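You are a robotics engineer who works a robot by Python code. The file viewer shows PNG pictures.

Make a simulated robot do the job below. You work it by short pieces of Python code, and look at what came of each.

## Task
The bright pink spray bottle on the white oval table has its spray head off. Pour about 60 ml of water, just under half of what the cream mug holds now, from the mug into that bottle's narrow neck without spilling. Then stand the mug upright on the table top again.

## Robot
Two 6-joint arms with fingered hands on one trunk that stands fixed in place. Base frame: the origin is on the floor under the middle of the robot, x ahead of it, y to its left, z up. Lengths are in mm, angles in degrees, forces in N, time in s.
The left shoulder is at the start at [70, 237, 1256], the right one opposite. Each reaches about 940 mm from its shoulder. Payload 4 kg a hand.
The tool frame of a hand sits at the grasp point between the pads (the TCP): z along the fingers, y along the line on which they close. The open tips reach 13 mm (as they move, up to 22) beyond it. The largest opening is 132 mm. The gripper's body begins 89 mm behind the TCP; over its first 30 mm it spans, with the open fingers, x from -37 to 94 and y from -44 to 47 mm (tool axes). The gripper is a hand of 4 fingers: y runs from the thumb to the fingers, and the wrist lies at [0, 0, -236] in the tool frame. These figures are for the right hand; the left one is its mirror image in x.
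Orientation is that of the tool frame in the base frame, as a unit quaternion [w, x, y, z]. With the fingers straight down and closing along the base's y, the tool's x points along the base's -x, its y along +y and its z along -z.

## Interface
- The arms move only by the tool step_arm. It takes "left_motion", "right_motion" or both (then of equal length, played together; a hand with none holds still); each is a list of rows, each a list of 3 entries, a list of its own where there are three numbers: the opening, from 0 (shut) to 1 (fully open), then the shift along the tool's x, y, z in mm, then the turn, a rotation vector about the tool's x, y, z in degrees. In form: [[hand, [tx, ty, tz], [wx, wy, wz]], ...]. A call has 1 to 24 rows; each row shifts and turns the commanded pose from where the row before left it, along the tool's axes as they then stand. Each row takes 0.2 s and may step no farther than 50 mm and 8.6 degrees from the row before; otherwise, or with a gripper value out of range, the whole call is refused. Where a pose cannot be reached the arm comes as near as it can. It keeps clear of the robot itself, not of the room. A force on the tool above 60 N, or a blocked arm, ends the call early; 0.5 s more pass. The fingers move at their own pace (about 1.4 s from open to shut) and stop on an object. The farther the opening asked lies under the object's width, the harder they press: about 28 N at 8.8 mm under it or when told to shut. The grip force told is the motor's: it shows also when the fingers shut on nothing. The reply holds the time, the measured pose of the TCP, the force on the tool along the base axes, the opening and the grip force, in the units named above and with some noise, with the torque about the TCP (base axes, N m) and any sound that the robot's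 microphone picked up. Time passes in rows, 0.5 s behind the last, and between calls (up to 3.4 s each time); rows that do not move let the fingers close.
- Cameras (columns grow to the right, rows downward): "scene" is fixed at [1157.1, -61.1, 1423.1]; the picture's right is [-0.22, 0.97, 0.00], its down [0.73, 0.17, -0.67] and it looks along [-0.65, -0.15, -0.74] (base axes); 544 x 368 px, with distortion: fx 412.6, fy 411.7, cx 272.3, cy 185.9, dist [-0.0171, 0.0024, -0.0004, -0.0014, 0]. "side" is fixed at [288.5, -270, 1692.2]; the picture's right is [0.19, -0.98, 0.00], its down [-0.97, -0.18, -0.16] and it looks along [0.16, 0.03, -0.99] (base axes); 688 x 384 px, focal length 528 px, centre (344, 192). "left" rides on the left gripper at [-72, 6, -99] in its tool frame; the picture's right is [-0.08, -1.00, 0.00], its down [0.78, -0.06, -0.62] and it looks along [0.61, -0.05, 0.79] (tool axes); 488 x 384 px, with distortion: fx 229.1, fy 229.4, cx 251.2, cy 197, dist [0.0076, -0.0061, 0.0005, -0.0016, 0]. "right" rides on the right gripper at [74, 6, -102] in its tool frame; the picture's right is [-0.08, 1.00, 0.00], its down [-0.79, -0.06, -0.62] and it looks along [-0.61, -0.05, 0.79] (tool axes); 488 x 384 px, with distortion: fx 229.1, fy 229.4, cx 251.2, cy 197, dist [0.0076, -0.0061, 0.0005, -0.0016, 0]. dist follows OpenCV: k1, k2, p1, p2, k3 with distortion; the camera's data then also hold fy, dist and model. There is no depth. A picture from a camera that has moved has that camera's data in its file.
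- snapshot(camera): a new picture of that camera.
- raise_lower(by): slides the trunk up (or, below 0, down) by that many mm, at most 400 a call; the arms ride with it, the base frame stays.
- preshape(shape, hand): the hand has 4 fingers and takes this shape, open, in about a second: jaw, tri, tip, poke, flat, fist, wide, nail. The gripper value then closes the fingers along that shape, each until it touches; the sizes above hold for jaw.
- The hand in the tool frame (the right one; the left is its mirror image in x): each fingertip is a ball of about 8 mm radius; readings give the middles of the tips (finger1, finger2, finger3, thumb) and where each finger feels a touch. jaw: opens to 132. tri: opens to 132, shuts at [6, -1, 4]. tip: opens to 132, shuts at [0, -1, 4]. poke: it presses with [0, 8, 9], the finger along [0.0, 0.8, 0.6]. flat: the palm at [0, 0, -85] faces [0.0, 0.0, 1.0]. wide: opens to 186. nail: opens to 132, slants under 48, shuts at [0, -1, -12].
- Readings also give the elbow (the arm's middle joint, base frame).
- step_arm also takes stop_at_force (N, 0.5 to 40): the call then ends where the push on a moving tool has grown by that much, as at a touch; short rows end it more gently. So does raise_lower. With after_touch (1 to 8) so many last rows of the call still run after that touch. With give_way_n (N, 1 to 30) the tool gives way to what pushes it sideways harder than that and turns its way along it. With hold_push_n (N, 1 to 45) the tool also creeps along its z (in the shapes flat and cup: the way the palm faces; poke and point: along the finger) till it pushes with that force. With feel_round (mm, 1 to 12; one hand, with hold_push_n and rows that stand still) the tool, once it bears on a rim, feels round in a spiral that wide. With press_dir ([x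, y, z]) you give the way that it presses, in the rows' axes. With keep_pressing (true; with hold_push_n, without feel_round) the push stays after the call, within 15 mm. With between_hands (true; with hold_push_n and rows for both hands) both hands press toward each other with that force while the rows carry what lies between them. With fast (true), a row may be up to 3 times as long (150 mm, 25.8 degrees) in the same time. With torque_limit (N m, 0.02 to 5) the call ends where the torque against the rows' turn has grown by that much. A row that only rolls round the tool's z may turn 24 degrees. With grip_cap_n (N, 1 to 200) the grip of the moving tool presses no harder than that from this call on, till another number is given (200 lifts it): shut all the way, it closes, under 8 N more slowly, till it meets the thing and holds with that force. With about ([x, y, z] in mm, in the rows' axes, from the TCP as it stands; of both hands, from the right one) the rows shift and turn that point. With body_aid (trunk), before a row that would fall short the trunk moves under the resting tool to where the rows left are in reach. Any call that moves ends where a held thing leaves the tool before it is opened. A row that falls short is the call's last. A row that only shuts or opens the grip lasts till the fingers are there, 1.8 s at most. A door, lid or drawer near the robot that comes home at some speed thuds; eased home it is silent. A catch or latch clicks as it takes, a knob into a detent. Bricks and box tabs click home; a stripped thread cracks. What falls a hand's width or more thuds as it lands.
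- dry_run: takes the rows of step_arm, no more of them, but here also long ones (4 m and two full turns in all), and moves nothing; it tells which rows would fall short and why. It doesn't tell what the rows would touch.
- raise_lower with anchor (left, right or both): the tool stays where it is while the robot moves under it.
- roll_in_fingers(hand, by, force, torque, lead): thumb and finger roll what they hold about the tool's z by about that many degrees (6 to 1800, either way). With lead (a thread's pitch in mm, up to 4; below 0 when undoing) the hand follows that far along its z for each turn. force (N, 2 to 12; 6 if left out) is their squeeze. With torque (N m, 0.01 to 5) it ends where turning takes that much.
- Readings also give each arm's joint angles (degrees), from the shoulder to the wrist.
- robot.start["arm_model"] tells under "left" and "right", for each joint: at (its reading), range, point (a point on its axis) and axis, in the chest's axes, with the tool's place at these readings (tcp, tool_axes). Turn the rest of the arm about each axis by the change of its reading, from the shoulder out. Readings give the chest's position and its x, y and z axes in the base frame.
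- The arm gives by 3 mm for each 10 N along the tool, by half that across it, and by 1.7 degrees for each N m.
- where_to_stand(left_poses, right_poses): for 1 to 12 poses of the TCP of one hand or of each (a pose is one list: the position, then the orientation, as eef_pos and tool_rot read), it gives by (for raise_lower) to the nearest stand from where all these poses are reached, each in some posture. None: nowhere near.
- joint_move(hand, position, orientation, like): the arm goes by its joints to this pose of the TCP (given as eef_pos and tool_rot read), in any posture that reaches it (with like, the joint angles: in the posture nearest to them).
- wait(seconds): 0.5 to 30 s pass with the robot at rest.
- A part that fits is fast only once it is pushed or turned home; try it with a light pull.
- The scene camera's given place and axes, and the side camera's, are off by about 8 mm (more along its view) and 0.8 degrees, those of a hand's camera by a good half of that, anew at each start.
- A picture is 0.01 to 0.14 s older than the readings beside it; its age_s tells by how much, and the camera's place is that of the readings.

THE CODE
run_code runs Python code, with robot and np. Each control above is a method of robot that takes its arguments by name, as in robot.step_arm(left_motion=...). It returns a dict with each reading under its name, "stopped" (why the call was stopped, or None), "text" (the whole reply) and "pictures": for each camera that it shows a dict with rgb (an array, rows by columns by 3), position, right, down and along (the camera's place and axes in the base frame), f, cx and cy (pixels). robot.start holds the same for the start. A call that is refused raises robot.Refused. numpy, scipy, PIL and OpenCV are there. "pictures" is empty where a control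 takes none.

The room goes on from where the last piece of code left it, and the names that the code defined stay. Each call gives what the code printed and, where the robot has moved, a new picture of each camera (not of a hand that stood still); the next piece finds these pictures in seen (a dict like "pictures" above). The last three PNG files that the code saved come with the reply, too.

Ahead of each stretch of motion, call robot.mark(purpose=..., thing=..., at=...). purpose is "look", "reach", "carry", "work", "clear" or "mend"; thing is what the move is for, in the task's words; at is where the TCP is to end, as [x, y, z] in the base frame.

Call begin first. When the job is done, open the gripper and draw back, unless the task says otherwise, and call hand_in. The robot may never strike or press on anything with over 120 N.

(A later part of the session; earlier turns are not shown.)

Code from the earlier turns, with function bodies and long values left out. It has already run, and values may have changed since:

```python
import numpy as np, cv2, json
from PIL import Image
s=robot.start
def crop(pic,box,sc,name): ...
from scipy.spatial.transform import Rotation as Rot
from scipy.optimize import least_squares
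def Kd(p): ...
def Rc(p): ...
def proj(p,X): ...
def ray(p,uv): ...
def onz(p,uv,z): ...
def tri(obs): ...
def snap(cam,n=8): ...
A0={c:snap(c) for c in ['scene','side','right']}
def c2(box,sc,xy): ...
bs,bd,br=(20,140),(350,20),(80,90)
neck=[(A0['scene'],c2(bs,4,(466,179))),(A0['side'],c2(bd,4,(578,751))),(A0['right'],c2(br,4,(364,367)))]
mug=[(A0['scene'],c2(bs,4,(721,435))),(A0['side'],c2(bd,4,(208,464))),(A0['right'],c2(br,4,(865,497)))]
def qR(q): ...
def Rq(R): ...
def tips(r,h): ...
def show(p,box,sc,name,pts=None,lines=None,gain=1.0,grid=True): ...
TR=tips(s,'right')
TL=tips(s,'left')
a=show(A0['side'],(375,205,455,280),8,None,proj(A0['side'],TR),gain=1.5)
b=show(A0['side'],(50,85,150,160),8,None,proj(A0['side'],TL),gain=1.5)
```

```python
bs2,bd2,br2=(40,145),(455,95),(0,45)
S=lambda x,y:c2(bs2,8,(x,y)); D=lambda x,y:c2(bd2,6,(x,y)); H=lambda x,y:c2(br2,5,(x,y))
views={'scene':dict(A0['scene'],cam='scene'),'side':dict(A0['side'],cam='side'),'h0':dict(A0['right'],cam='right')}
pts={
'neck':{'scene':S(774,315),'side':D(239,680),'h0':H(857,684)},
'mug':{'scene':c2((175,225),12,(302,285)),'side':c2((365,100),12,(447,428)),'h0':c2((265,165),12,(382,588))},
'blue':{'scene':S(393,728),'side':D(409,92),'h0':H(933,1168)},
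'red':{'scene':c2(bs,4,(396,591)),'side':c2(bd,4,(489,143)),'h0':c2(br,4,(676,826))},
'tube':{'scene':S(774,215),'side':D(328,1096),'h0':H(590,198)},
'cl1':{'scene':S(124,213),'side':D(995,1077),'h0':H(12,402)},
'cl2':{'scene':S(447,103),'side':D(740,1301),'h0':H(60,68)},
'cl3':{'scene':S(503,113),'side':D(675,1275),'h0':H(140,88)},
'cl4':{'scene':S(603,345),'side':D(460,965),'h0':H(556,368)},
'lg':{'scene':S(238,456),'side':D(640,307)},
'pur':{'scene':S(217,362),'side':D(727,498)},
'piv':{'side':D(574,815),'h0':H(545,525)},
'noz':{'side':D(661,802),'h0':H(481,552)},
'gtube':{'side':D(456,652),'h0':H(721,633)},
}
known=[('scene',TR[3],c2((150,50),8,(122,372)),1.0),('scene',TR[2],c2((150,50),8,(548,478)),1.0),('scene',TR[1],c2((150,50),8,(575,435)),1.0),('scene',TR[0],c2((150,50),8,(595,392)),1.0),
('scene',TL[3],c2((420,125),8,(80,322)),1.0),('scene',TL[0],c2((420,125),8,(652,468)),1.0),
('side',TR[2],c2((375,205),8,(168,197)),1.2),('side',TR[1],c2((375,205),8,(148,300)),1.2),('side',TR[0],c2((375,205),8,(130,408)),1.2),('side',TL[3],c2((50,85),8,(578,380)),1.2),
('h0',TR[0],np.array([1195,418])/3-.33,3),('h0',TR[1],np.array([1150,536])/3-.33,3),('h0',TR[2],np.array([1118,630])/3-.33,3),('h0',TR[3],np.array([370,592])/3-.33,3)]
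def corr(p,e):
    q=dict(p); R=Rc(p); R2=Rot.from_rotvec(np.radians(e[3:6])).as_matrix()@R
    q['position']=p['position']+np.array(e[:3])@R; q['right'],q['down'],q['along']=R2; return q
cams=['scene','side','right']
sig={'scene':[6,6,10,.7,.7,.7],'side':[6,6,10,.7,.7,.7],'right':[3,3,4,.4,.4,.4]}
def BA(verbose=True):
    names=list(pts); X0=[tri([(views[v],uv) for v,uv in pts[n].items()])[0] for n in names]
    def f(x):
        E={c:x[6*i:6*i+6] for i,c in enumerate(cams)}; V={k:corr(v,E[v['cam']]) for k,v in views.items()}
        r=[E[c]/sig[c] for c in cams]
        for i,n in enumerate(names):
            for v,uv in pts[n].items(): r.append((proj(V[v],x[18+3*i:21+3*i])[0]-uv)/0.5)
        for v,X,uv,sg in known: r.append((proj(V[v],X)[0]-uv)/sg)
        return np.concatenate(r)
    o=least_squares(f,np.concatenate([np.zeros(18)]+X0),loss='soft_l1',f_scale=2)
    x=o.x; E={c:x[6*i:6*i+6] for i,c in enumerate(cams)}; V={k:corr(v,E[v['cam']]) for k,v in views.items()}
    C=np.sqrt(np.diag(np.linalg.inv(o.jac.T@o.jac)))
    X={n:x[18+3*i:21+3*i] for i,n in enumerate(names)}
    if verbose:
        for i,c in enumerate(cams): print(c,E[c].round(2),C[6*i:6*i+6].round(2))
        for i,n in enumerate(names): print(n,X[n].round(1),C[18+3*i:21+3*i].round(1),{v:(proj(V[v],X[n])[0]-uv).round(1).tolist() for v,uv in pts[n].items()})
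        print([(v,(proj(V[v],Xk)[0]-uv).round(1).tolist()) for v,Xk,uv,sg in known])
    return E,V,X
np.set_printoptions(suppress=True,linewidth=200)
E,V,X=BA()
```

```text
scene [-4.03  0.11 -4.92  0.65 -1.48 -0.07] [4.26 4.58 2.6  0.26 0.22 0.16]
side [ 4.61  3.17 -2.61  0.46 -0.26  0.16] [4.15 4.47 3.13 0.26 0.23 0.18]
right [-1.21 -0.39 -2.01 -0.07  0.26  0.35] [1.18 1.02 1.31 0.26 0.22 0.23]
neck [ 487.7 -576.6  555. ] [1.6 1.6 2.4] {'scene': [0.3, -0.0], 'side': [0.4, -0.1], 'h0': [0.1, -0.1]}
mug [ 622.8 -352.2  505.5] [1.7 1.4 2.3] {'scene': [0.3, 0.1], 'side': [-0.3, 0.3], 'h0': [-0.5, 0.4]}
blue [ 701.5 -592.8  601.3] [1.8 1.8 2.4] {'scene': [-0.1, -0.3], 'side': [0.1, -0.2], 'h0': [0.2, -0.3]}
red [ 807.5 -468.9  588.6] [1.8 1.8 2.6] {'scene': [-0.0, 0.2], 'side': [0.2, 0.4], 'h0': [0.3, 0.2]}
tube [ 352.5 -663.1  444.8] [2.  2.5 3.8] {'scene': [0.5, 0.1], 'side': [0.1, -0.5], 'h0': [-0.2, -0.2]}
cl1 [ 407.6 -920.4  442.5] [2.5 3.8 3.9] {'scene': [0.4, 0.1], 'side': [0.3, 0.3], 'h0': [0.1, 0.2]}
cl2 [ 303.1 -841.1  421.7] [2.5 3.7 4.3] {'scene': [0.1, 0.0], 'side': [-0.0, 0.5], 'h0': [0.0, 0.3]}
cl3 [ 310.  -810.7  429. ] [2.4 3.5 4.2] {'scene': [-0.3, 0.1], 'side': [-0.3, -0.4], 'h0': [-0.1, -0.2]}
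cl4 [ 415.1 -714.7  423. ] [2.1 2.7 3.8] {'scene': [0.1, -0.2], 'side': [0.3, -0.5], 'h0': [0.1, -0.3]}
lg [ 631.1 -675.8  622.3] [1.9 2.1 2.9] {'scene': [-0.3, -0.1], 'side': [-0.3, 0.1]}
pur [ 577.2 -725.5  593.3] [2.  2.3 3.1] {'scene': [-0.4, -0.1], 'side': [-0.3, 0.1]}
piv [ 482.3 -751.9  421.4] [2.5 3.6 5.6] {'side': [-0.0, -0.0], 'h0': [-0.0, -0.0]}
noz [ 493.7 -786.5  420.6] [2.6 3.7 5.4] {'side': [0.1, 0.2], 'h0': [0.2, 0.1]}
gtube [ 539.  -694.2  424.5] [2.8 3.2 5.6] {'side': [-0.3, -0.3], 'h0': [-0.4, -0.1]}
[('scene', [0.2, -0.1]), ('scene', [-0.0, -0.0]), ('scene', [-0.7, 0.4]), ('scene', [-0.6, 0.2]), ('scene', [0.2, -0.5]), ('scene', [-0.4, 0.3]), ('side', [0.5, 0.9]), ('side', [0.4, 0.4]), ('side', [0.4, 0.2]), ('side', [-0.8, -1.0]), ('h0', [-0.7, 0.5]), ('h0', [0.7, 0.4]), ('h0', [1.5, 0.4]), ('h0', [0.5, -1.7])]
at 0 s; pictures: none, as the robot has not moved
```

```python
from scipy.ndimage import map_coordinates
def ortho(p,z,xr=(200,950),yr=(-1000,-200),res=1.0):
    xs=np.arange(xr[1],xr[0],-res); ys=np.arange(yr[1],yr[0],-res)
    YY,XX=np.meshgrid(ys,xs); G=np.stack([XX,YY,np.full_like(XX,z)],-1).reshape(-1,3)
    uv=proj(p,G).reshape(XX.shape+(2,)).astype(np.float32)
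    return cv2.remap(p['rgb'],uv[...,0],uv[...,1],cv2.INTER_CUBIC)
z=412.
o=[ortho(V[k],z) for k in ['scene','side','h0']]
g=np.stack([cv2.cvtColor(i,cv2.COLOR_RGB2GRAY) for i in o],-1)
g=np.clip(g*1.4,0,255).astype(np.uint8)
o1=o[1].copy()
for x in range(200,951,50): cv2.line(o1,(0,950-x),(800,950-x),(255,255,0) if x%100==0 else (120,120,0),1); cv2.putText(o1,str(x),(0,950-x),0,.4,(255,0,0))
for y in range(-1000,-199,50): cv2.line(o1,(-200-y,0),(-200-y,750),(255,255,0) if y%100==0 else (120,120,0),1); cv2.putText(o1,str(y),(-200-y,12),0,.4,(255,0,0))
Image.fromarray(np.hstack([g,o1])).save('a.png')
def circ(c,r,R=np.eye(3),n=73):
    t=np.linspace(0,2*np.pi,n); return np.array(c)+np.stack([r*np.cos(t),r*np.sin(t),0*t],1)@R.T
m=X['mug']
L=lambda p:[proj(p,circ(m,37)),proj(p,circ([m[0],m[1],414],35)),proj(p,circ([m[0],m[1],450],35))]
Image.fromarray(np.hstack([show(V['scene'],(175,225,235,295),9,None,lines=L(V['scene']),gain=1.3),show(V['side'],(365,100,430,170),9,None,lines=L(V['side']),gain=1.3),show(V['h0'],(265,165,330,235),9,None,lines=L(V['h0']),gain=1.3)])).save('b.png')
print('handle',tri([(V['scene'],c2((175,225),12,(490,725))),(V['side'],c2((365,100),12,(182,112))),(V['h0'],c2((265,165),12,(615,715)))]))
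```

```text
handle (array([ 693.73005215, -292.49266202,  464.96380155]), [array([-0. , -0.7]), array([ 0.6, -1.6]), array([ 0.4, -1.3])])
at 0 s; pictures: a.png, b.png
```

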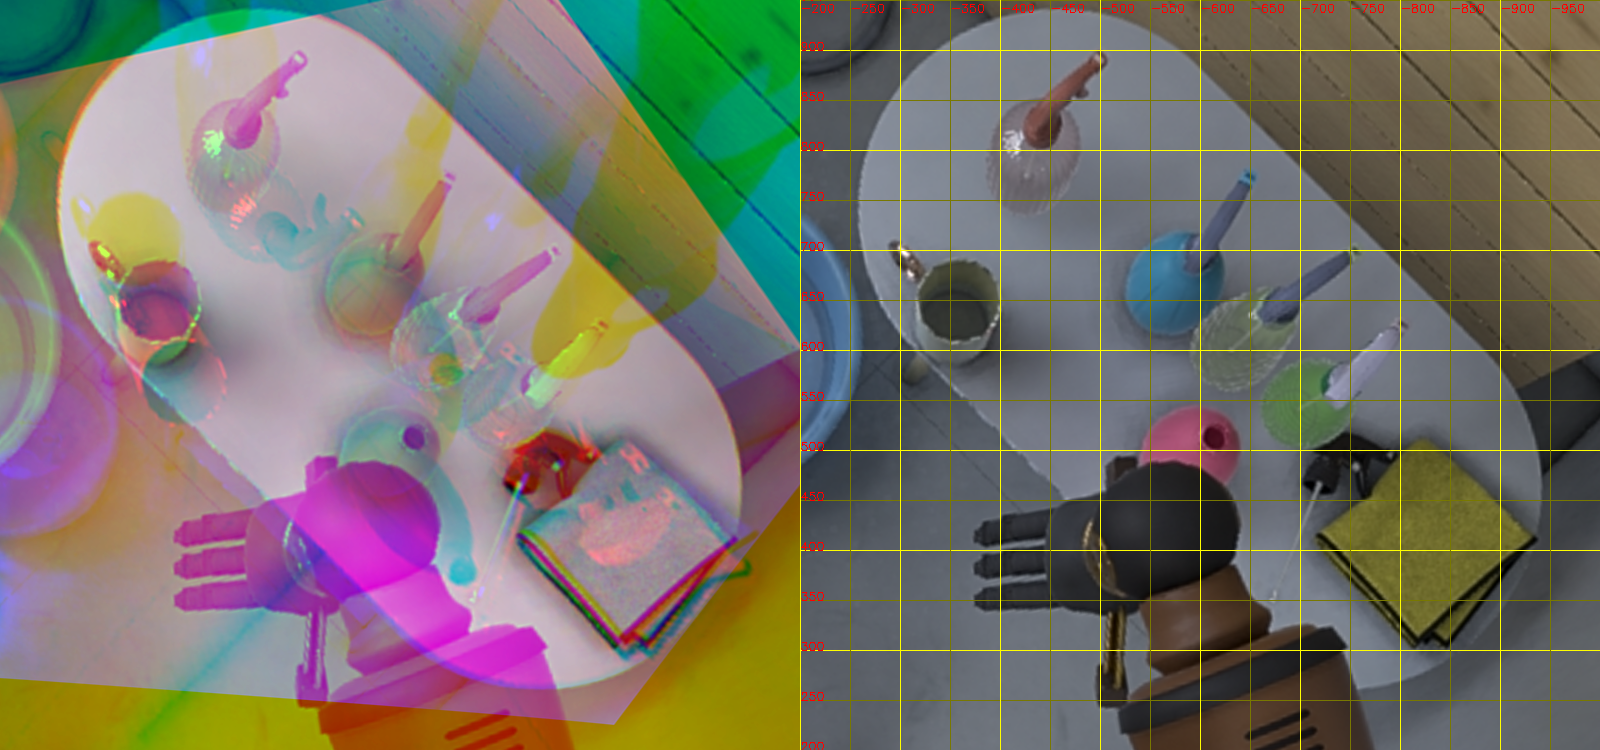

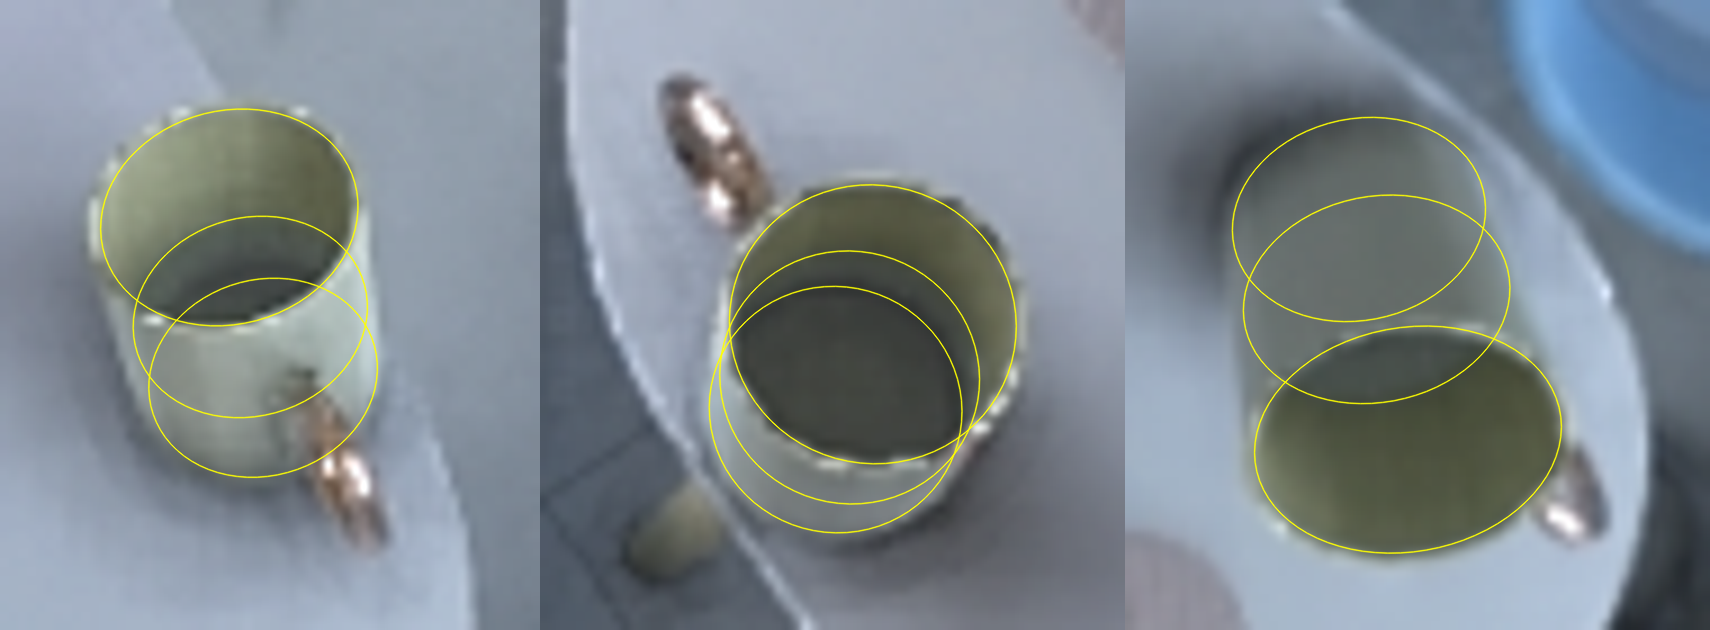

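```python
AM=s['arm_model']['right']
at=np.array(AM['at']);PT=np.array(AM['point']);AX=np.array(AM['axis']);RG=np.array(AM['range'])
T0=np.array(AM['tcp']);R0=np.array(AM['tool_axes']).T
idx=[0,1,3,4,5,6]
def fk(q,cz,full=False):
    R=np.eye(3);t=np.zeros(3);J=[]
    for i in range(7):
        J.append(R@PT[i]+t+[0,0,cz])
        if i==2: continue
        Ri=Rot.from_rotvec(AX[i]/np.linalg.norm(AX[i])*np.radians(q[i]-at[i])).as_matrix()
        t=t+R@(PT[i]-Ri@PT[i]);R=R@Ri
    p=R@T0+t+[0,0,cz]
    return (p,R@R0,J) if full else (p,R@R0)
def ik(p,R,cz,q0):
    def f(x):
        q=np.zeros(7);q[idx]=x;pp,RR=fk(q,cz)
        return np.concatenate([pp-p,np.degrees(Rot.from_matrix(RR@R.T).as_rotvec())*4,(x-np.array(q0)[idx])*1e-3])
    x0=np.clip(np.array(q0,float)[idx],RG[idx,0]+.01,RG[idx,1]-.01)
    o=least_squares(f,x0,bounds=(RG[idx,0],RG[idx,1]));q=np.zeros(7);q[idx]=o.x
    return q,np.linalg.norm(o.fun[:6])
def Rtool(az,pitch):
    a,p=np.radians([az,pitch]);z=np.array([np.cos(a)*np.cos(p),np.sin(a)*np.cos(p),-np.sin(p)]);y=np.array([np.sin(a),-np.cos(a),0]);return np.stack([np.cross(y,z),y,z],1)
print(fk(at,1256.9))
G=np.array([619,-351.5,461.])
rng=np.random.default_rng(0)
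def allik(p,R,cz):
    out=[]
    for j5 in (-120,-40,40,120):
      for j6 in (-50,50):
        for j7 in (-110,0,110):
            q,e=ik(p,R,cz,[0,30,0,90,j5,j6,j7])
            if e<1 and not any(np.abs(q-o).max()<2 for o in out): out.append(q)
    return out
for dz in (-200,-300,-400):
    cz=1256.9+dz
    print('trunk',dz)
    for nm,p,R in [('pre',G-100*Rtool(-8,15)[:,2],Rtool(-8,15)),('grasp',G,Rtool(-8,15))]:
        print(' ',nm,[q.round(0).tolist() for q in allik(p,R,cz)])
    for az in (-10,-30,-50):
        for tilt in (50,75):
            R=Rtool(az,15+tilt); Rm=Rtool(az,tilt)
            p=np.array([488,-577,565])-Rm@[45,0,43]
            print('  pour',az,tilt,[q.round(0).tolist() for q in allik(p,R,cz)])
```

```text
(array([ 354.6, -428. ,  778.7]), array([[-1.    , -0.0007, -0.0002],
       [-0.0007,  1.    , -0.0001],
       [ 0.0002, -0.0001, -1.    ]]))
trunk -200
  pre [[-17.0, 9.0, 0.0, 84.0, -130.0, -10.0, -128.0], [-17.0, 9.0, 0.0, 84.0, 50.0, 10.0, 52.0]]
  grasp [[0.0, 9.0, 0.0, 63.0, -154.0, -12.0, -105.0], [0.0, 9.0, 0.0, 63.0, 26.0, 12.0, 75.0]]
  pour -10 50 [[-37.0, 79.0, 0.0, 102.0, -127.0, 34.0, -53.0], [-37.0, 79.0, 0.0, 102.0, 53.0, -34.0, 127.0]]
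  pour -10 75 [[-61.0, 123.0, 0.0, 89.0, -56.0, 29.0, -81.0], [-2.0, 57.0, 0.0, 89.0, 57.0, -88.0, 100.0], [-2.0, 57.0, 0.0, 89.0, -123.0, 88.0, -80.0], [-61.0, 123.0, 0.0, 89.0, 124.0, -29.0, 99.0]]
  pour -30 50 [[-64.0, 117.0, 0.0, 107.0, 19.0, -27.0, -144.0], [-25.0, 63.0, 0.0, 107.0, -143.0, 57.0, -36.0], [-25.0, 63.0, 0.0, 107.0, 37.0, -57.0, 144.0]]
  pour -30 75 [[-62.0, 125.0, 0.0, 91.0, -56.0, 27.0, -58.0], [-1.0, 55.0, 0.0, 91.0, 55.0, -90.0, 121.0], [-1.0, 55.0, 0.0, 91.0, -125.0, 90.0, -59.0], [-62.0, 125.0, 0.0, 91.0, 124.0, -27.0, 122.0]]
  pour -50 50 [[-13.0, 48.0, 0.0, 106.0, -156.0, 77.0, -25.0], [-13.0, 48.0, 0.0, 106.0, 24.0, -77.0, 155.0]]
  pour -50 75 [[2.0, 51.0, 0.0, 91.0, -129.0, 93.0, -39.0], [2.0, 51.0, 0.0, 91.0, 51.0, -93.0, 141.0], [-63.0, 129.0, 0.0, 91.0, -52.0, 26.0, -38.0], [-63.0, 129.0, 0.0, 91.0, 127.0, -26.0, 142.0]]
trunk -300
  pre [[-23.0, 14.0, 0.0, 106.0, -44.0, -14.0, 149.0], [-23.0, 14.0, 0.0, 106.0, 136.0, 14.0, -31.0]]
  grasp [[-7.0, 12.0, 0.0, 88.0, -38.0, -10.0, 141.0], [-7.0, 12.0, 0.0, 88.0, 142.0, 10.0, -39.0]]
  pour -10 50 []
  pour -10 75 [[-33.0, 106.0, 0.0, 98.0, -79.0, 55.0, -71.0], [-5.0, 74.0, 0.0, 98.0, 74.0, -87.0, 107.0], [-5.0, 74.0, 0.0, 98.0, -106.0, 87.0, -73.0], [-33.0, 106.0, 0.0, 98.0, 101.0, -55.0, 109.0]]
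  pour -30 50 []
  pour -30 75 [[-36.0, 111.0, 0.0, 99.0, -76.0, 51.0, -49.0], [-1.0, 69.0, 0.0, 99.0, 69.0, -92.0, 129.0], [-1.0, 69.0, 0.0, 99.0, -111.0, 92.0, -51.0], [-36.0, 111.0, 0.0, 99.0, 104.0, -51.0, 131.0]]
  pour -50 50 [[-42.0, 111.0, 0.0, 117.0, 50.0, -49.0, -159.0], [-42.0, 111.0, 0.0, 117.0, -130.0, 49.0, 22.0], [-16.0, 69.0, 0.0, 117.0, 40.0, -79.0, 169.0], [-16.0, 69.0, 0.0, 117.0, -140.0, 79.0, -11.0]]
  pour -50 75 [[-40.0, 117.0, 0.0, 99.0, -71.0, 46.0, -29.0], [4.0, 63.0, 0.0, 99.0, 64.0, -98.0, 148.0], [4.0, 63.0, 0.0, 99.0, -116.0, 98.0, -32.0], [-40.0, 117.0, 0.0, 99.0, 109.0, -46.0, 151.0]]
trunk -400
  pre [[-25.0, 20.0, 0.0, 123.0, -22.0, -29.0, 133.0], [-25.0, 20.0, 0.0, 123.0, 158.0, 29.0, -48.0]]
  grasp [[-8.0, 16.0, 0.0, 106.0, -13.0, -25.0, 120.0]]
  pour -10 50 []
  pour -10 75 []
  pour -30 50 []
  pour -30 75 [[-7.0, 93.0, 0.0, 103.0, -88.0, 83.0, -47.0], [-1.0, 87.0, 0.0, 103.0, 86.0, -90.0, 133.0], [-1.0, 87.0, 0.0, 103.0, -94.0, 90.0, -47.0], [-7.0, 93.0, 0.0, 103.0, 92.0, -83.0, 133.0]]
  pour -50 50 []
  pour -50 75 [[-19.0, 108.0, 0.0, 103.0, -76.0, 68.0, -27.0], [11.0, 72.0, 0.0, 103.0, 75.0, -104.0, 152.0], [11.0, 72.0, 0.0, 103.0, -105.0, 104.0, -28.0], [-19.0, 108.0, 0.0, 103.0, 104.0, -68.0, 153.0]]
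at 0 s; pictures: none, as the robot has not moved
```

```python
for uv in [(45,255),(176,196),(245,165),(246,153),(318,126)]: print('scene floor',uv,onz(V['scene'],uv,0).round())
for uv in [(622,212),(688,200),(628,247),(688,222),(430,25)]: print('side floor',uv,onz(V['side'],uv,0).round())
for p0,dzg,dzp in [(20,-350,-200),(20,-330,-170),(25,-300,-150)]:
    print('pitch',p0,dzg,dzp)
    q,e=ik(G-95*Rtool(-8,p0)[:,2],Rtool(-8,p0),1256.9+dzg,[-20,15,0,100,-30,-20,130]);print(' pre',q.round(),round(e,1))
    qg,e=ik(G,Rtool(-8,p0),1256.9+dzg,q);print(' grasp',qg.round(),round(e,1))
    for az in (-20,-35,-50):
        q=np.array([-15,50,0,100,30,-60,140.])
        for tilt in (40,55,65,75):
            R=Rtool(az,p0+tilt); Rm=Rtool(az,tilt)
            p=np.array([488,-577,565])-Rm@[45,0,43]
            q,e=ik(p,R,1256.9+dzp,q);print('   ',az,tilt,q.round(),round(e,1),fk(q,1256.9+dzp,True)[2][3].round())
```

```text
scene floor (45, 255) [  491. -1100.     0.]
scene floor (176, 196) [  87. -702.    0.]
scene floor (245, 165) [-168. -449.    0.]
scene floor (246, 153) [-250. -465.    0.]
scene floor (318, 126) [-533. -145.    0.]
side floor (622, 212) [  651. -1131.     0.]
side floor (688, 200) [  730. -1338.     0.]
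side floor (628, 247) [  542. -1162.     0.]
side floor (688, 222) [  659. -1344.     0.]
side floor (430, 25) [1168. -414.    0.]
pitch 20 -350 -200
 pre [-22.  18.   0. 117. -16. -29. 125.] 0.0
 grasp [ -7.  15.   0. 100. -10. -24. 116.] 0.0
    -20 40 [-33.  68.   0. 105.  34. -41. 142.] 0.0 [  24. -570.  929.]
    -20 55 [-21.  66.   0. 101.  54. -61. 123.] 0.0 [  48. -564.  910.]
    -20 65 [ -8.  60.   0.  94.  57. -79. 114.] 0.0 [  74. -546.  873.]
    -20 75 [  4.  52.   0.  86.  54. -96. 107.] 0.0 [ 116. -521.  841.]
    -35 40 [-24.  56.   0. 107.  25. -59. 150.] 0.0 [  17. -534.  861.]
    -35 55 [-15.  58.   0. 102.  45. -72. 138.] 0.0 [  52. -542.  868.]
    -35 65 [ -6.  56.   0.  95.  52. -84. 130.] 0.0 [  81. -533.  853.]
    -35 75 [  5.  51.   0.  86.  54. -97. 122.] 0.0 [ 120. -516.  836.]
    -50 40 [-15.  44.   0. 107.  15. -74. 156.] 0.0 [  35. -487.  801.]
    -50 55 [ -8.  50.   0. 102.  37. -82. 150.] 0.0 [  68. -513.  827.]
    -50 65 [ -2.  51.   0.  95.  47. -89. 144.] 0.0 [  94. -516.  831.]
    -50 75 [  6.  50.   0.  86.  53. -97. 137.] 0.0 [ 126. -509.  829.]
pitch 20 -330 -170
 pre [-22.  17.   0. 114. -18. -26. 126.] 0.0
 grasp [ -7.  14.   0.  96. -12. -21. 117.] 0.0
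    -20 40 [-28.  59.   0. 101.  33. -43. 132.] 0.0 [  10. -544.  909.]
    -20 55 [-17.  59.   0.  97.  50. -63. 119.] 0.0 [  44. -543.  901.]
    -20 65 [ -7.  55.   0.  91.  53. -79. 111.] 0.0 [  75. -529.  877.]
    -20 75 [  4.  49.   0.  82.  50. -94. 104.] 0.0 [ 119. -507.  855.]
    -35 40 [-22.  50.   0. 103.  22. -58. 145.] 0.0 [  13. -510.  860.]
    -35 55 [-13.  53.   0.  98.  41. -71. 134.] 0.0 [  51. -522.  869.]
    -35 65 [ -5.  51.   0.  92.  48. -83. 127.] 0.0 [  82. -516.  861.]
    -35 75 [  5.  48.   0.  83.  50. -95. 120.] 0.0 [ 122. -502.  850.]
    -50 40 [-14.  40.   0. 102.  12. -71. 154.] 0.0 [  34. -467.  813.]
    -50 55 [ -8.  46.   0.  98.  33. -80. 147.] 0.0 [  68. -495.  837.]
    -50 65 [ -1.  47.   0.  92.  43. -87. 141.] 0.0 [  95. -500.  844.]
    -50 75 [  6.  46.   0.  83.  50. -95. 135.] 0.0 [ 128. -497.  845.]
pitch 25 -300 -150
 pre [-20.  16.   0. 112. -11. -30. 120.] 0.0
 grasp [ -6.  13.   0.  93.  -7. -24. 112.] 0.0
    -20 40 [-23.  54.   0.  96.  38. -49. 122.] 0.0 [  18. -527.  901.]
    -20 55 [-11.  53.   0.  91.  49. -70. 112.] 0.0 [  59. -522.  888.]
    -20 65 [ -1.  49.   0.  84.  49. -85. 106.] 0.0 [  97. -507.  871.]
    -20 75 [ 10.  44.   0.  74.  45. -98.  99.] 0.0 [ 144. -487.  860.]
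    -35 40 [-18.  47.   0.  98.  27. -60. 138.] 0.0 [  25. -498.  864.]
    -35 55 [ -8.  49.   0.  92.  42. -75. 128.] 0.0 [  66. -505.  868.]
    -35 65 [  0.  47.   0.  85.  47. -87. 121.] 0.0 [ 102. -498.  862.]
    -35 75 [ 10.  44.   0.  74.  47. -98. 115.] 0.0 [ 146. -485.  858.]
    -50 40 [-11.  39.   0.  98.  17. -71. 150.] 0.0 [  46. -463.  828.]
    -50 55 [ -4.  44.   0.  92.  36. -81. 142.] 0.0 [  82. -485.  847.]
    -50 65 [  2.  44.   0.  85.  44. -88. 136.] 0.0 [ 111. -488.  853.]
    -50 75 [ 10.  43.   0.  74.  49. -97. 130.] 0.0 [ 148. -483.  857.]
at 0 s; pictures: none, as the robot has not moved
```

```python
AZ,P0=-7.,25.
Rg=Rtool(AZ,P0)
mugc=np.array([622.8,-352.2])
fw=np.array([np.cos(np.radians(AZ)),np.sin(np.radians(AZ)),0])
G=np.array([mugc[0],mugc[1],461.])-4*Rg[:,2]
pre=G-80*Rg[:,2]
top=pre+[0,0,300]
qt,e=ik(top,Rg,1256.9,[-20,16,0,112,-11,-30,120]);print(top,qt,e)
for u in np.linspace(0,1,6):
    p,R,J=fk(at+(qt-at)*u,1256.9,True);print(p.round(),J[3].round(),R[:,2].round(2))
log=[]
def st(r):
    log.append(r)
    print('t',r['t'],'stop',r['stopped'],'pos',r['right_eef_pos'],'rot',r['right_tool_rot'],'F',r['right_wrist_force'],'T',r['right_ft_torque'],'w',r['right_gripper_width'],'g',r['right_grip_force'],'q',r['right_joint angles'],'elb',r['right_elbow'],'chest',r['chest position'])
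robot.mark(purpose='reach',thing='cream mug',at=G.round().tolist())
r=robot.joint_move(hand='right',position=top.tolist(),orientation=Rq(Rg),like=qt.tolist());st(r)
print(r['text'])
A1={c:snap(c) for c in ['scene','side','right']};r1=r
show(A1['right'],(0,0,488,384),3,'a.png',gain=1.3)
```

```text
[ 547.23760628 -342.92210467  796.49993399] [-18.05129097  17.07787721   0.         109.62792064  -8.33899787 -28.55219954 117.30170544] 2.937580705984648e-06
[ 355. -428.  779.] [  30. -532. 1056.] [-0. -0. -1.]
[ 408. -417.  759.] [  19. -502. 1020.] [ 0.25 -0.01 -0.97]
[ 455. -406.  753.] [  10. -468.  988.] [ 0.47 -0.04 -0.88]
[ 495. -391.  759.] [   2. -429.  961.] [ 0.66 -0.07 -0.75]
[ 525. -371.  775.] [  -3. -387.  939.] [ 0.8  -0.1  -0.59]
[ 547. -343.  796.] [  -7. -342.  922.] [ 0.9  -0.11 -0.42]
t 5.4 stop None pos [547.2, -343.4, 795.9] rot [0.03, 0.843, -0.052, 0.535] F [1.2, 0.9, -1.1] T [0.0, -0.01, 0.02] w 131.8 g 0.0 q [-18.0, 17.2, 0.0, 109.8, -7.9, -28.9, 117.3] elb [-5.2, -341.7, 921.1] chest [0.7, 0.2, 1256.9]
t: 5.4
left_eef_pos: [459.4, 237.2, 777.6]
left_tool_rot: [-0.001, 0.0, 1.0, 0.0]
left_wrist_force: [0.5, -1.2, -0.2]
left_ft_torque: [-0.02, -0.01, 0.05]
left_gripper_width: 131.7
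left_grip_force: 0.1
left_shape: jaw
left_fingertips: [[-23.0, 73.6, 5.3], [-0.1, 74.5, 5.2], [23.2, 73.9, 5.3], [0.1, -76.5, 4.0]]
left_joint angles: [5.3, 0.0, 0.0, 108.8, 0.0, -114.1, 90.0]
left_elbow: [135.0, 235.0, 904.0]
right_eef_pos: [547.2, -343.4, 795.9]
right_tool_rot: [0.03, 0.843, -0.052, 0.535]
right_wrist_force: [1.2, 0.9, -1.1]
right_ft_torque: [0.0, -0.01, 0.02]
right_gripper_width: 131.8
right_grip_force: 0.0
right_shape: jaw
right_fingertips: [[23.1, 74.1, 5.0], [-0.4, 74.1, 5.5], [-22.5, 73.6, 4.3], [-0.5, -75.4, 4.1]]
right_joint angles: [-18.0, 17.2, 0.0, 109.8, -7.9, -28.9, 117.3]
right_elbow: [-5.2, -341.7, 921.1]
trunk travel left (down, up): [-739.0, 201.0]
chest position: [0.7, 0.2, 1256.9]
chest axes: [[1.0, 0.0002, -0.0003], [-0.0002, 1.0, 0.0001], [0.0003, -0.0001, 1.0]]
at 5 s; pictures: scene, right, side, a.png
```

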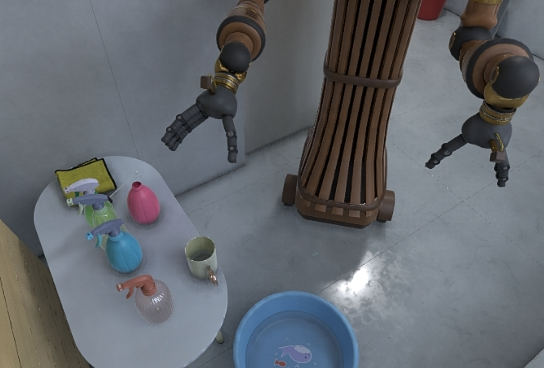

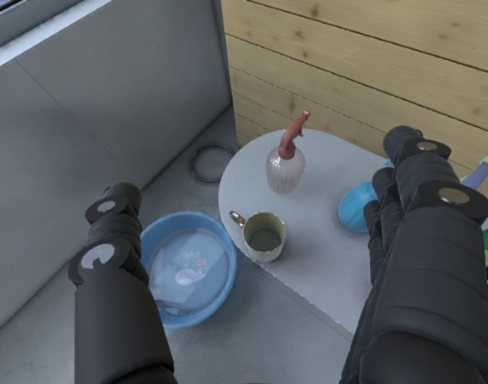

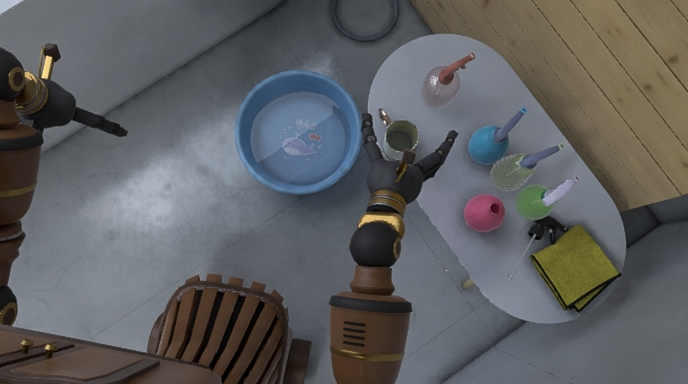

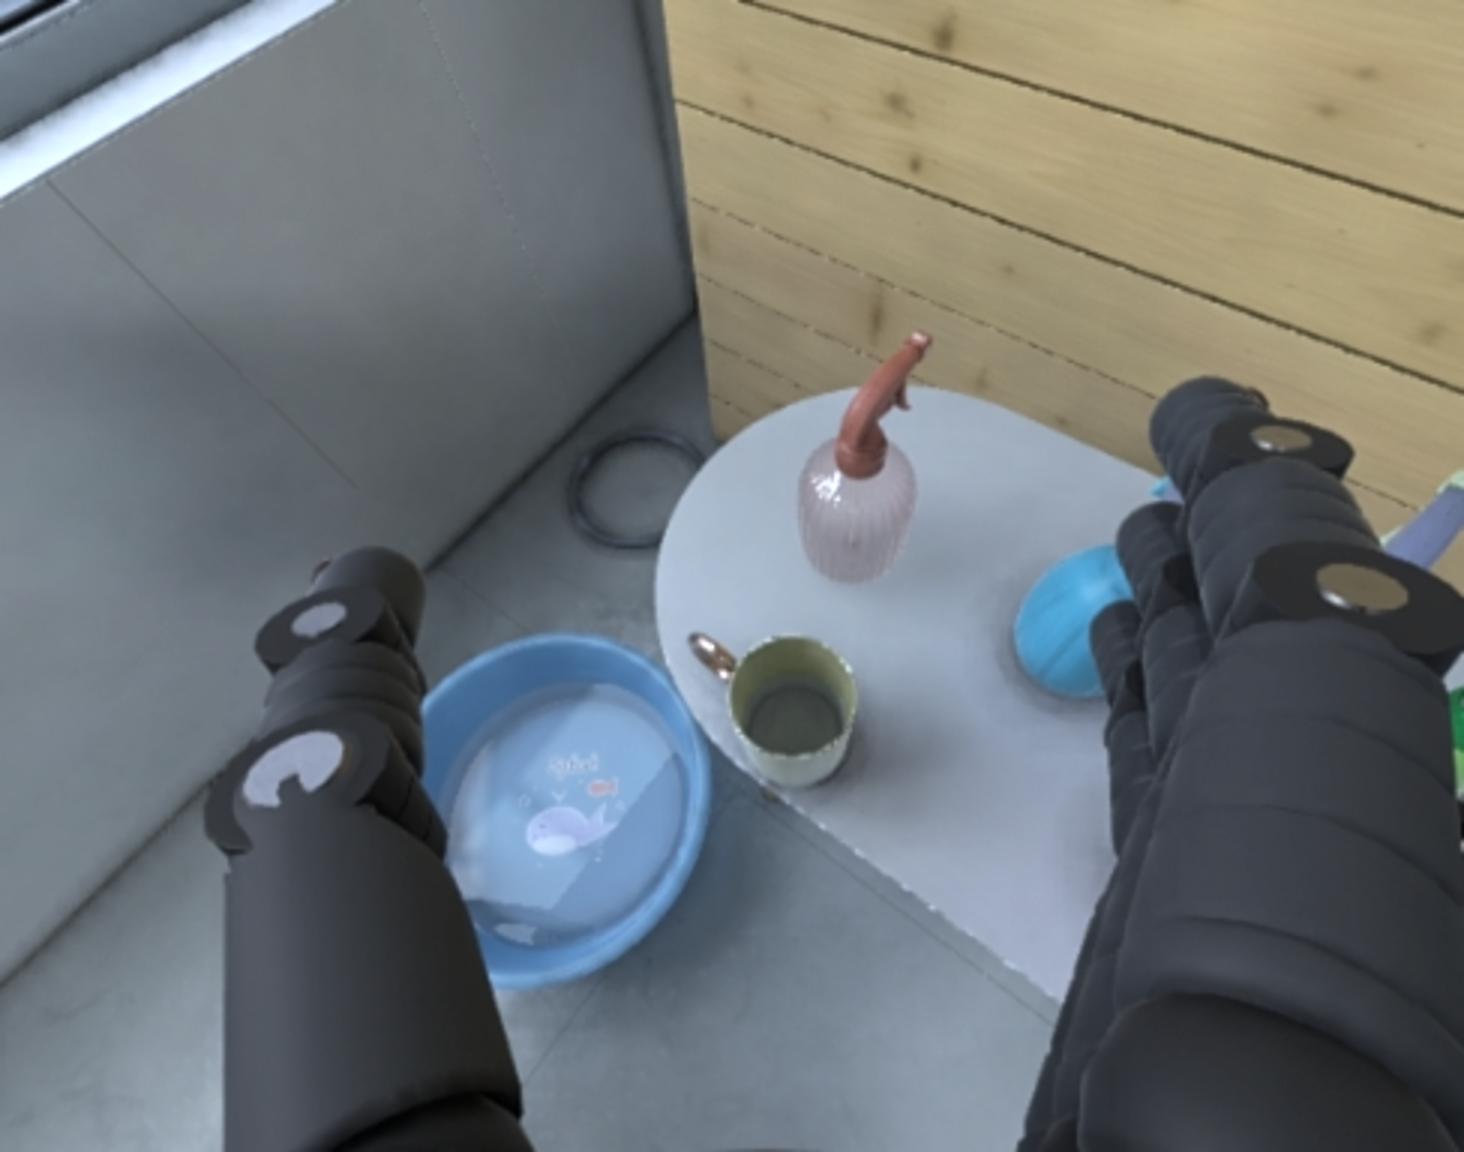

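```python
views['h1']=dict(A1['right'],cam='right')
V['h1']=corr(views['h1'],E['right'])
TR1=tips(r1,'right')
a=show(V['scene']|{'rgb':A1['scene']['rgb']},(155,95,250,175),8,None,proj(V['scene'],TR1),gain=1.5)
b=show(V['side']|{'rgb':A1['side']['rgb']},(355,105,470,185),8,None,proj(V['side'],TR1),gain=1.5)
Image.fromarray(np.hstack([a,b])).save('a.png')
show(V['h1'],(215,100,335,275),7,'b.png',proj(V['h1'],[X['mug'],X['red']]),lines=L(V['h1']),gain=1.3)
```

```text
at 5 s; pictures: a.png, b.png
```

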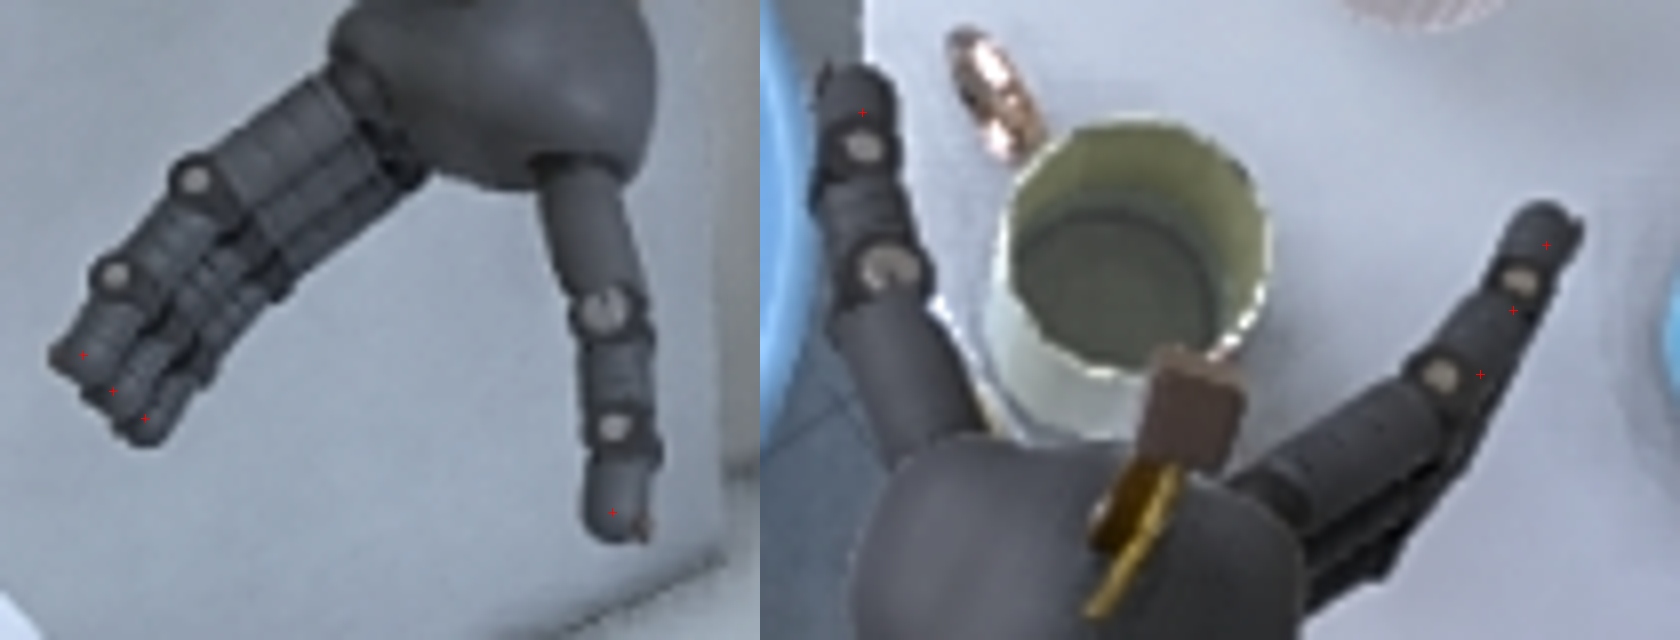

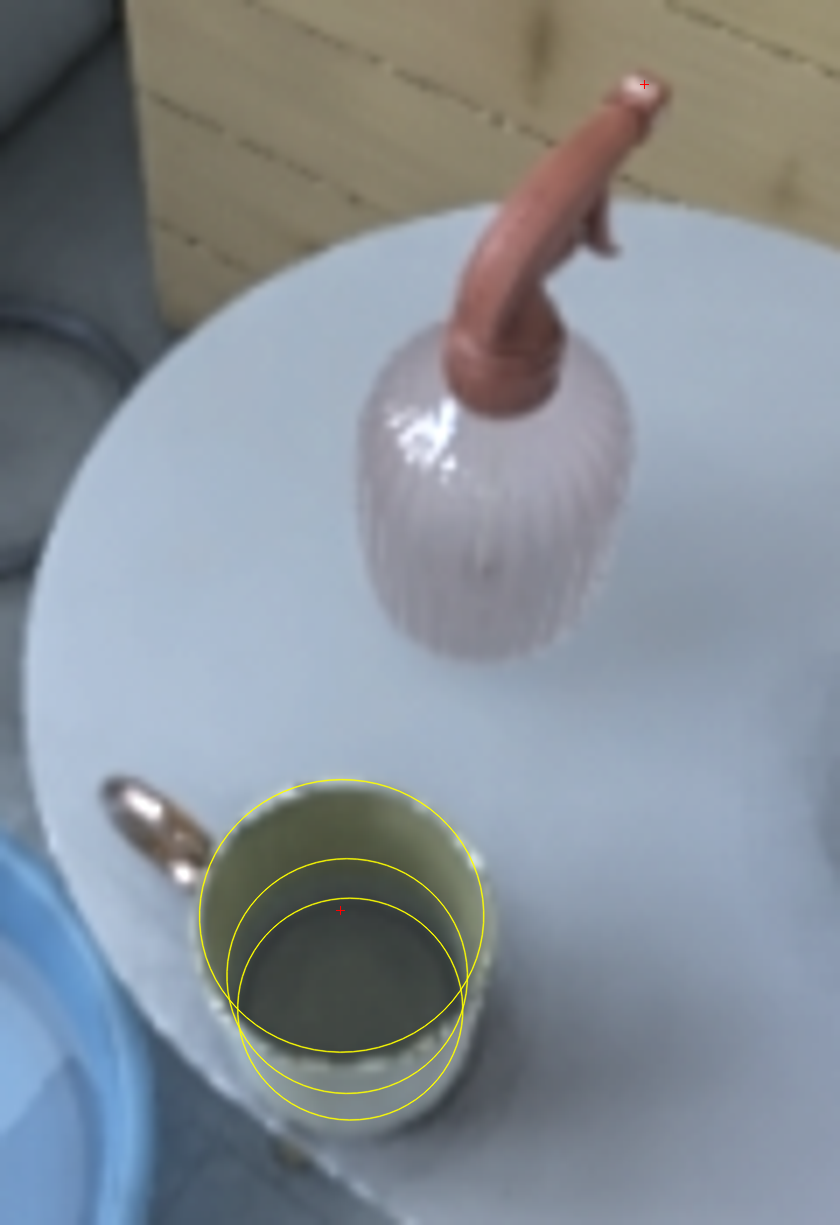

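```python
pts['mug']['h1']=c2((215,100),7,(342,921)); pts['red']['h1']=c2((215,100),7,(643,92))
known+=[('scene',TR1[3],c2((155,95),8,(612,514)),.7),('scene',TR1[2],c2((155,95),8,(145,420)),.7),('scene',TR1[0],c2((155,95),8,(82,352)),.8),
 ('side',TR1[3],c2((355,105),8,(857-760,98)),.8),('side',TR1[0],c2((355,105),8,(1541-760,232)),.8)]
E,V,X=BA()
robot.mark(purpose='reach',thing='cream mug',at=G.round().tolist())
r=robot.raise_lower(by=-300);st(r)
A2={c:snap(c) for c in ['scene','side','right']};r2=r
views['h2']=dict(A2['right'],cam='right');V['h2']=corr(views['h2'],E['right'])
m=X['mug']
show(V['h2'],(130,60,390,300),5,'a.png',lines=L(V['h2']),gain=1.3)
show(V['h2'],(130,60,390,300),5,'b.png',gain=1.5)
```

```text
scene [-6.6   0.93 -3.62  0.58 -1.63 -0.07] [3.48 3.75 2.2  0.22 0.19 0.11]
side [ 7.21  5.19 -0.94  0.42 -0.13  0.08] [3.17 3.13 2.88 0.17 0.17 0.16]
right [-1.25 -0.42 -1.7  -0.2   0.23  0.22] [1.13 0.98 1.23 0.13 0.15 0.2 ]
neck [ 486.4 -576.   554.8] [1.1 1.2 2. ] {'scene': [0.3, -0.1], 'side': [0.3, -0.2], 'h0': [0.0, -0.1]}
mug [ 621.3 -352.3  505.1] [1.  0.6 1.7] {'scene': [0.3, 0.0], 'side': [-0.4, 0.3], 'h0': [-0.6, 0.2], 'h1': [-0.1, -0.2]}
blue [ 699.9 -592.7  600.4] [1.3 1.1 1.6] {'scene': [-0.1, -0.3], 'side': [0.1, -0.3], 'h0': [0.2, -0.3]}
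red [ 806.2 -469.   587.8] [1.3 0.9 1.4] {'scene': [-0.0, 0.2], 'side': [0.1, 0.3], 'h0': [0.3, 0.3], 'h1': [0.1, 0.1]}
tube [ 351.2 -661.9  444.9] [1.1 2.  3.5] {'scene': [0.4, 0.1], 'side': [0.1, -0.5], 'h0': [-0.2, -0.2]}
cl1 [ 405.8 -918.8  442.1] [1.6 3.1 3.5] {'scene': [0.4, 0.1], 'side': [0.3, 0.3], 'h0': [0.1, 0.3]}
cl2 [ 301.7 -839.3  421.8] [1.5 3.1 4. ] {'scene': [0.1, 0.0], 'side': [-0.0, 0.5], 'h0': [0.0, 0.3]}
cl3 [ 308.6 -809.1  429.1] [1.4 2.9 3.9] {'scene': [-0.3, 0.1], 'side': [-0.2, -0.3], 'h0': [-0.1, -0.2]}
cl4 [ 413.6 -713.6  422.9] [1.3 2.1 3.4] {'scene': [0.1, -0.2], 'side': [0.3, -0.5], 'h0': [0.1, -0.3]}
lg [ 629.4 -675.7  621.1] [1.4 1.6 2.3] {'scene': [-0.3, -0.1], 'side': [-0.2, 0.1]}
pur [ 575.5 -725.2  592.3] [1.4 1.8 2.6] {'scene': [-0.4, -0.1], 'side': [-0.3, 0.1]}
piv [ 480.6 -750.8  420.9] [1.9 3.1 5.2] {'side': [-0.0, -0.0], 'h0': [-0.0, -0.0]}
noz [ 492.  -785.3  420.1] [2.  3.2 5.1] {'side': [0.1, 0.3], 'h0': [0.2, 0.1]}
gtube [ 537.4 -693.3  423.9] [2.3 2.7 5.3] {'side': [-0.3, -0.3], 'h0': [-0.4, -0.1]}
[('scene', [0.0, -0.0]), ('scene', [-0.1, 0.0]), ('scene', [-0.8, 0.5]), ('scene', [-0.7, 0.3]), ('scene', [0.3, -0.4]), ('scene', [-0.3, 0.4]), ('side', [0.3, 0.2]), ('side', [0.3, -0.2]), ('side', [0.2, -0.4]), ('side', [-1.3, -1.5]), ('h0', [-0.6, 0.7]), ('h0', [0.9, 0.7]), ('h0', [1.7, 0.7]), ('h0', [0.2, -0.8]), ('scene', [0.1, -0.1]), ('scene', [-0.2, -0.2]), ('scene', [0.0, 0.4]), ('side', [0.2, 0.9]), ('side', [0.5, 0.6])]
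t 9.7 stop None pos [546.7, -343.0, 497.0] rot [0.031, 0.842, -0.052, 0.536] F [-0.9, -0.6, 0.3] T [0.01, -0.02, 0.04] w 131.8 g 0.0 q [-18.0, 17.1, 0.0, 109.5, -8.1, -28.5, 117.2] elb [-7.5, -341.8, 624.5] chest [0.4, -0.8, 959.6]
at 10 s; pictures: scene, right, left, side, a.png, b.png
```

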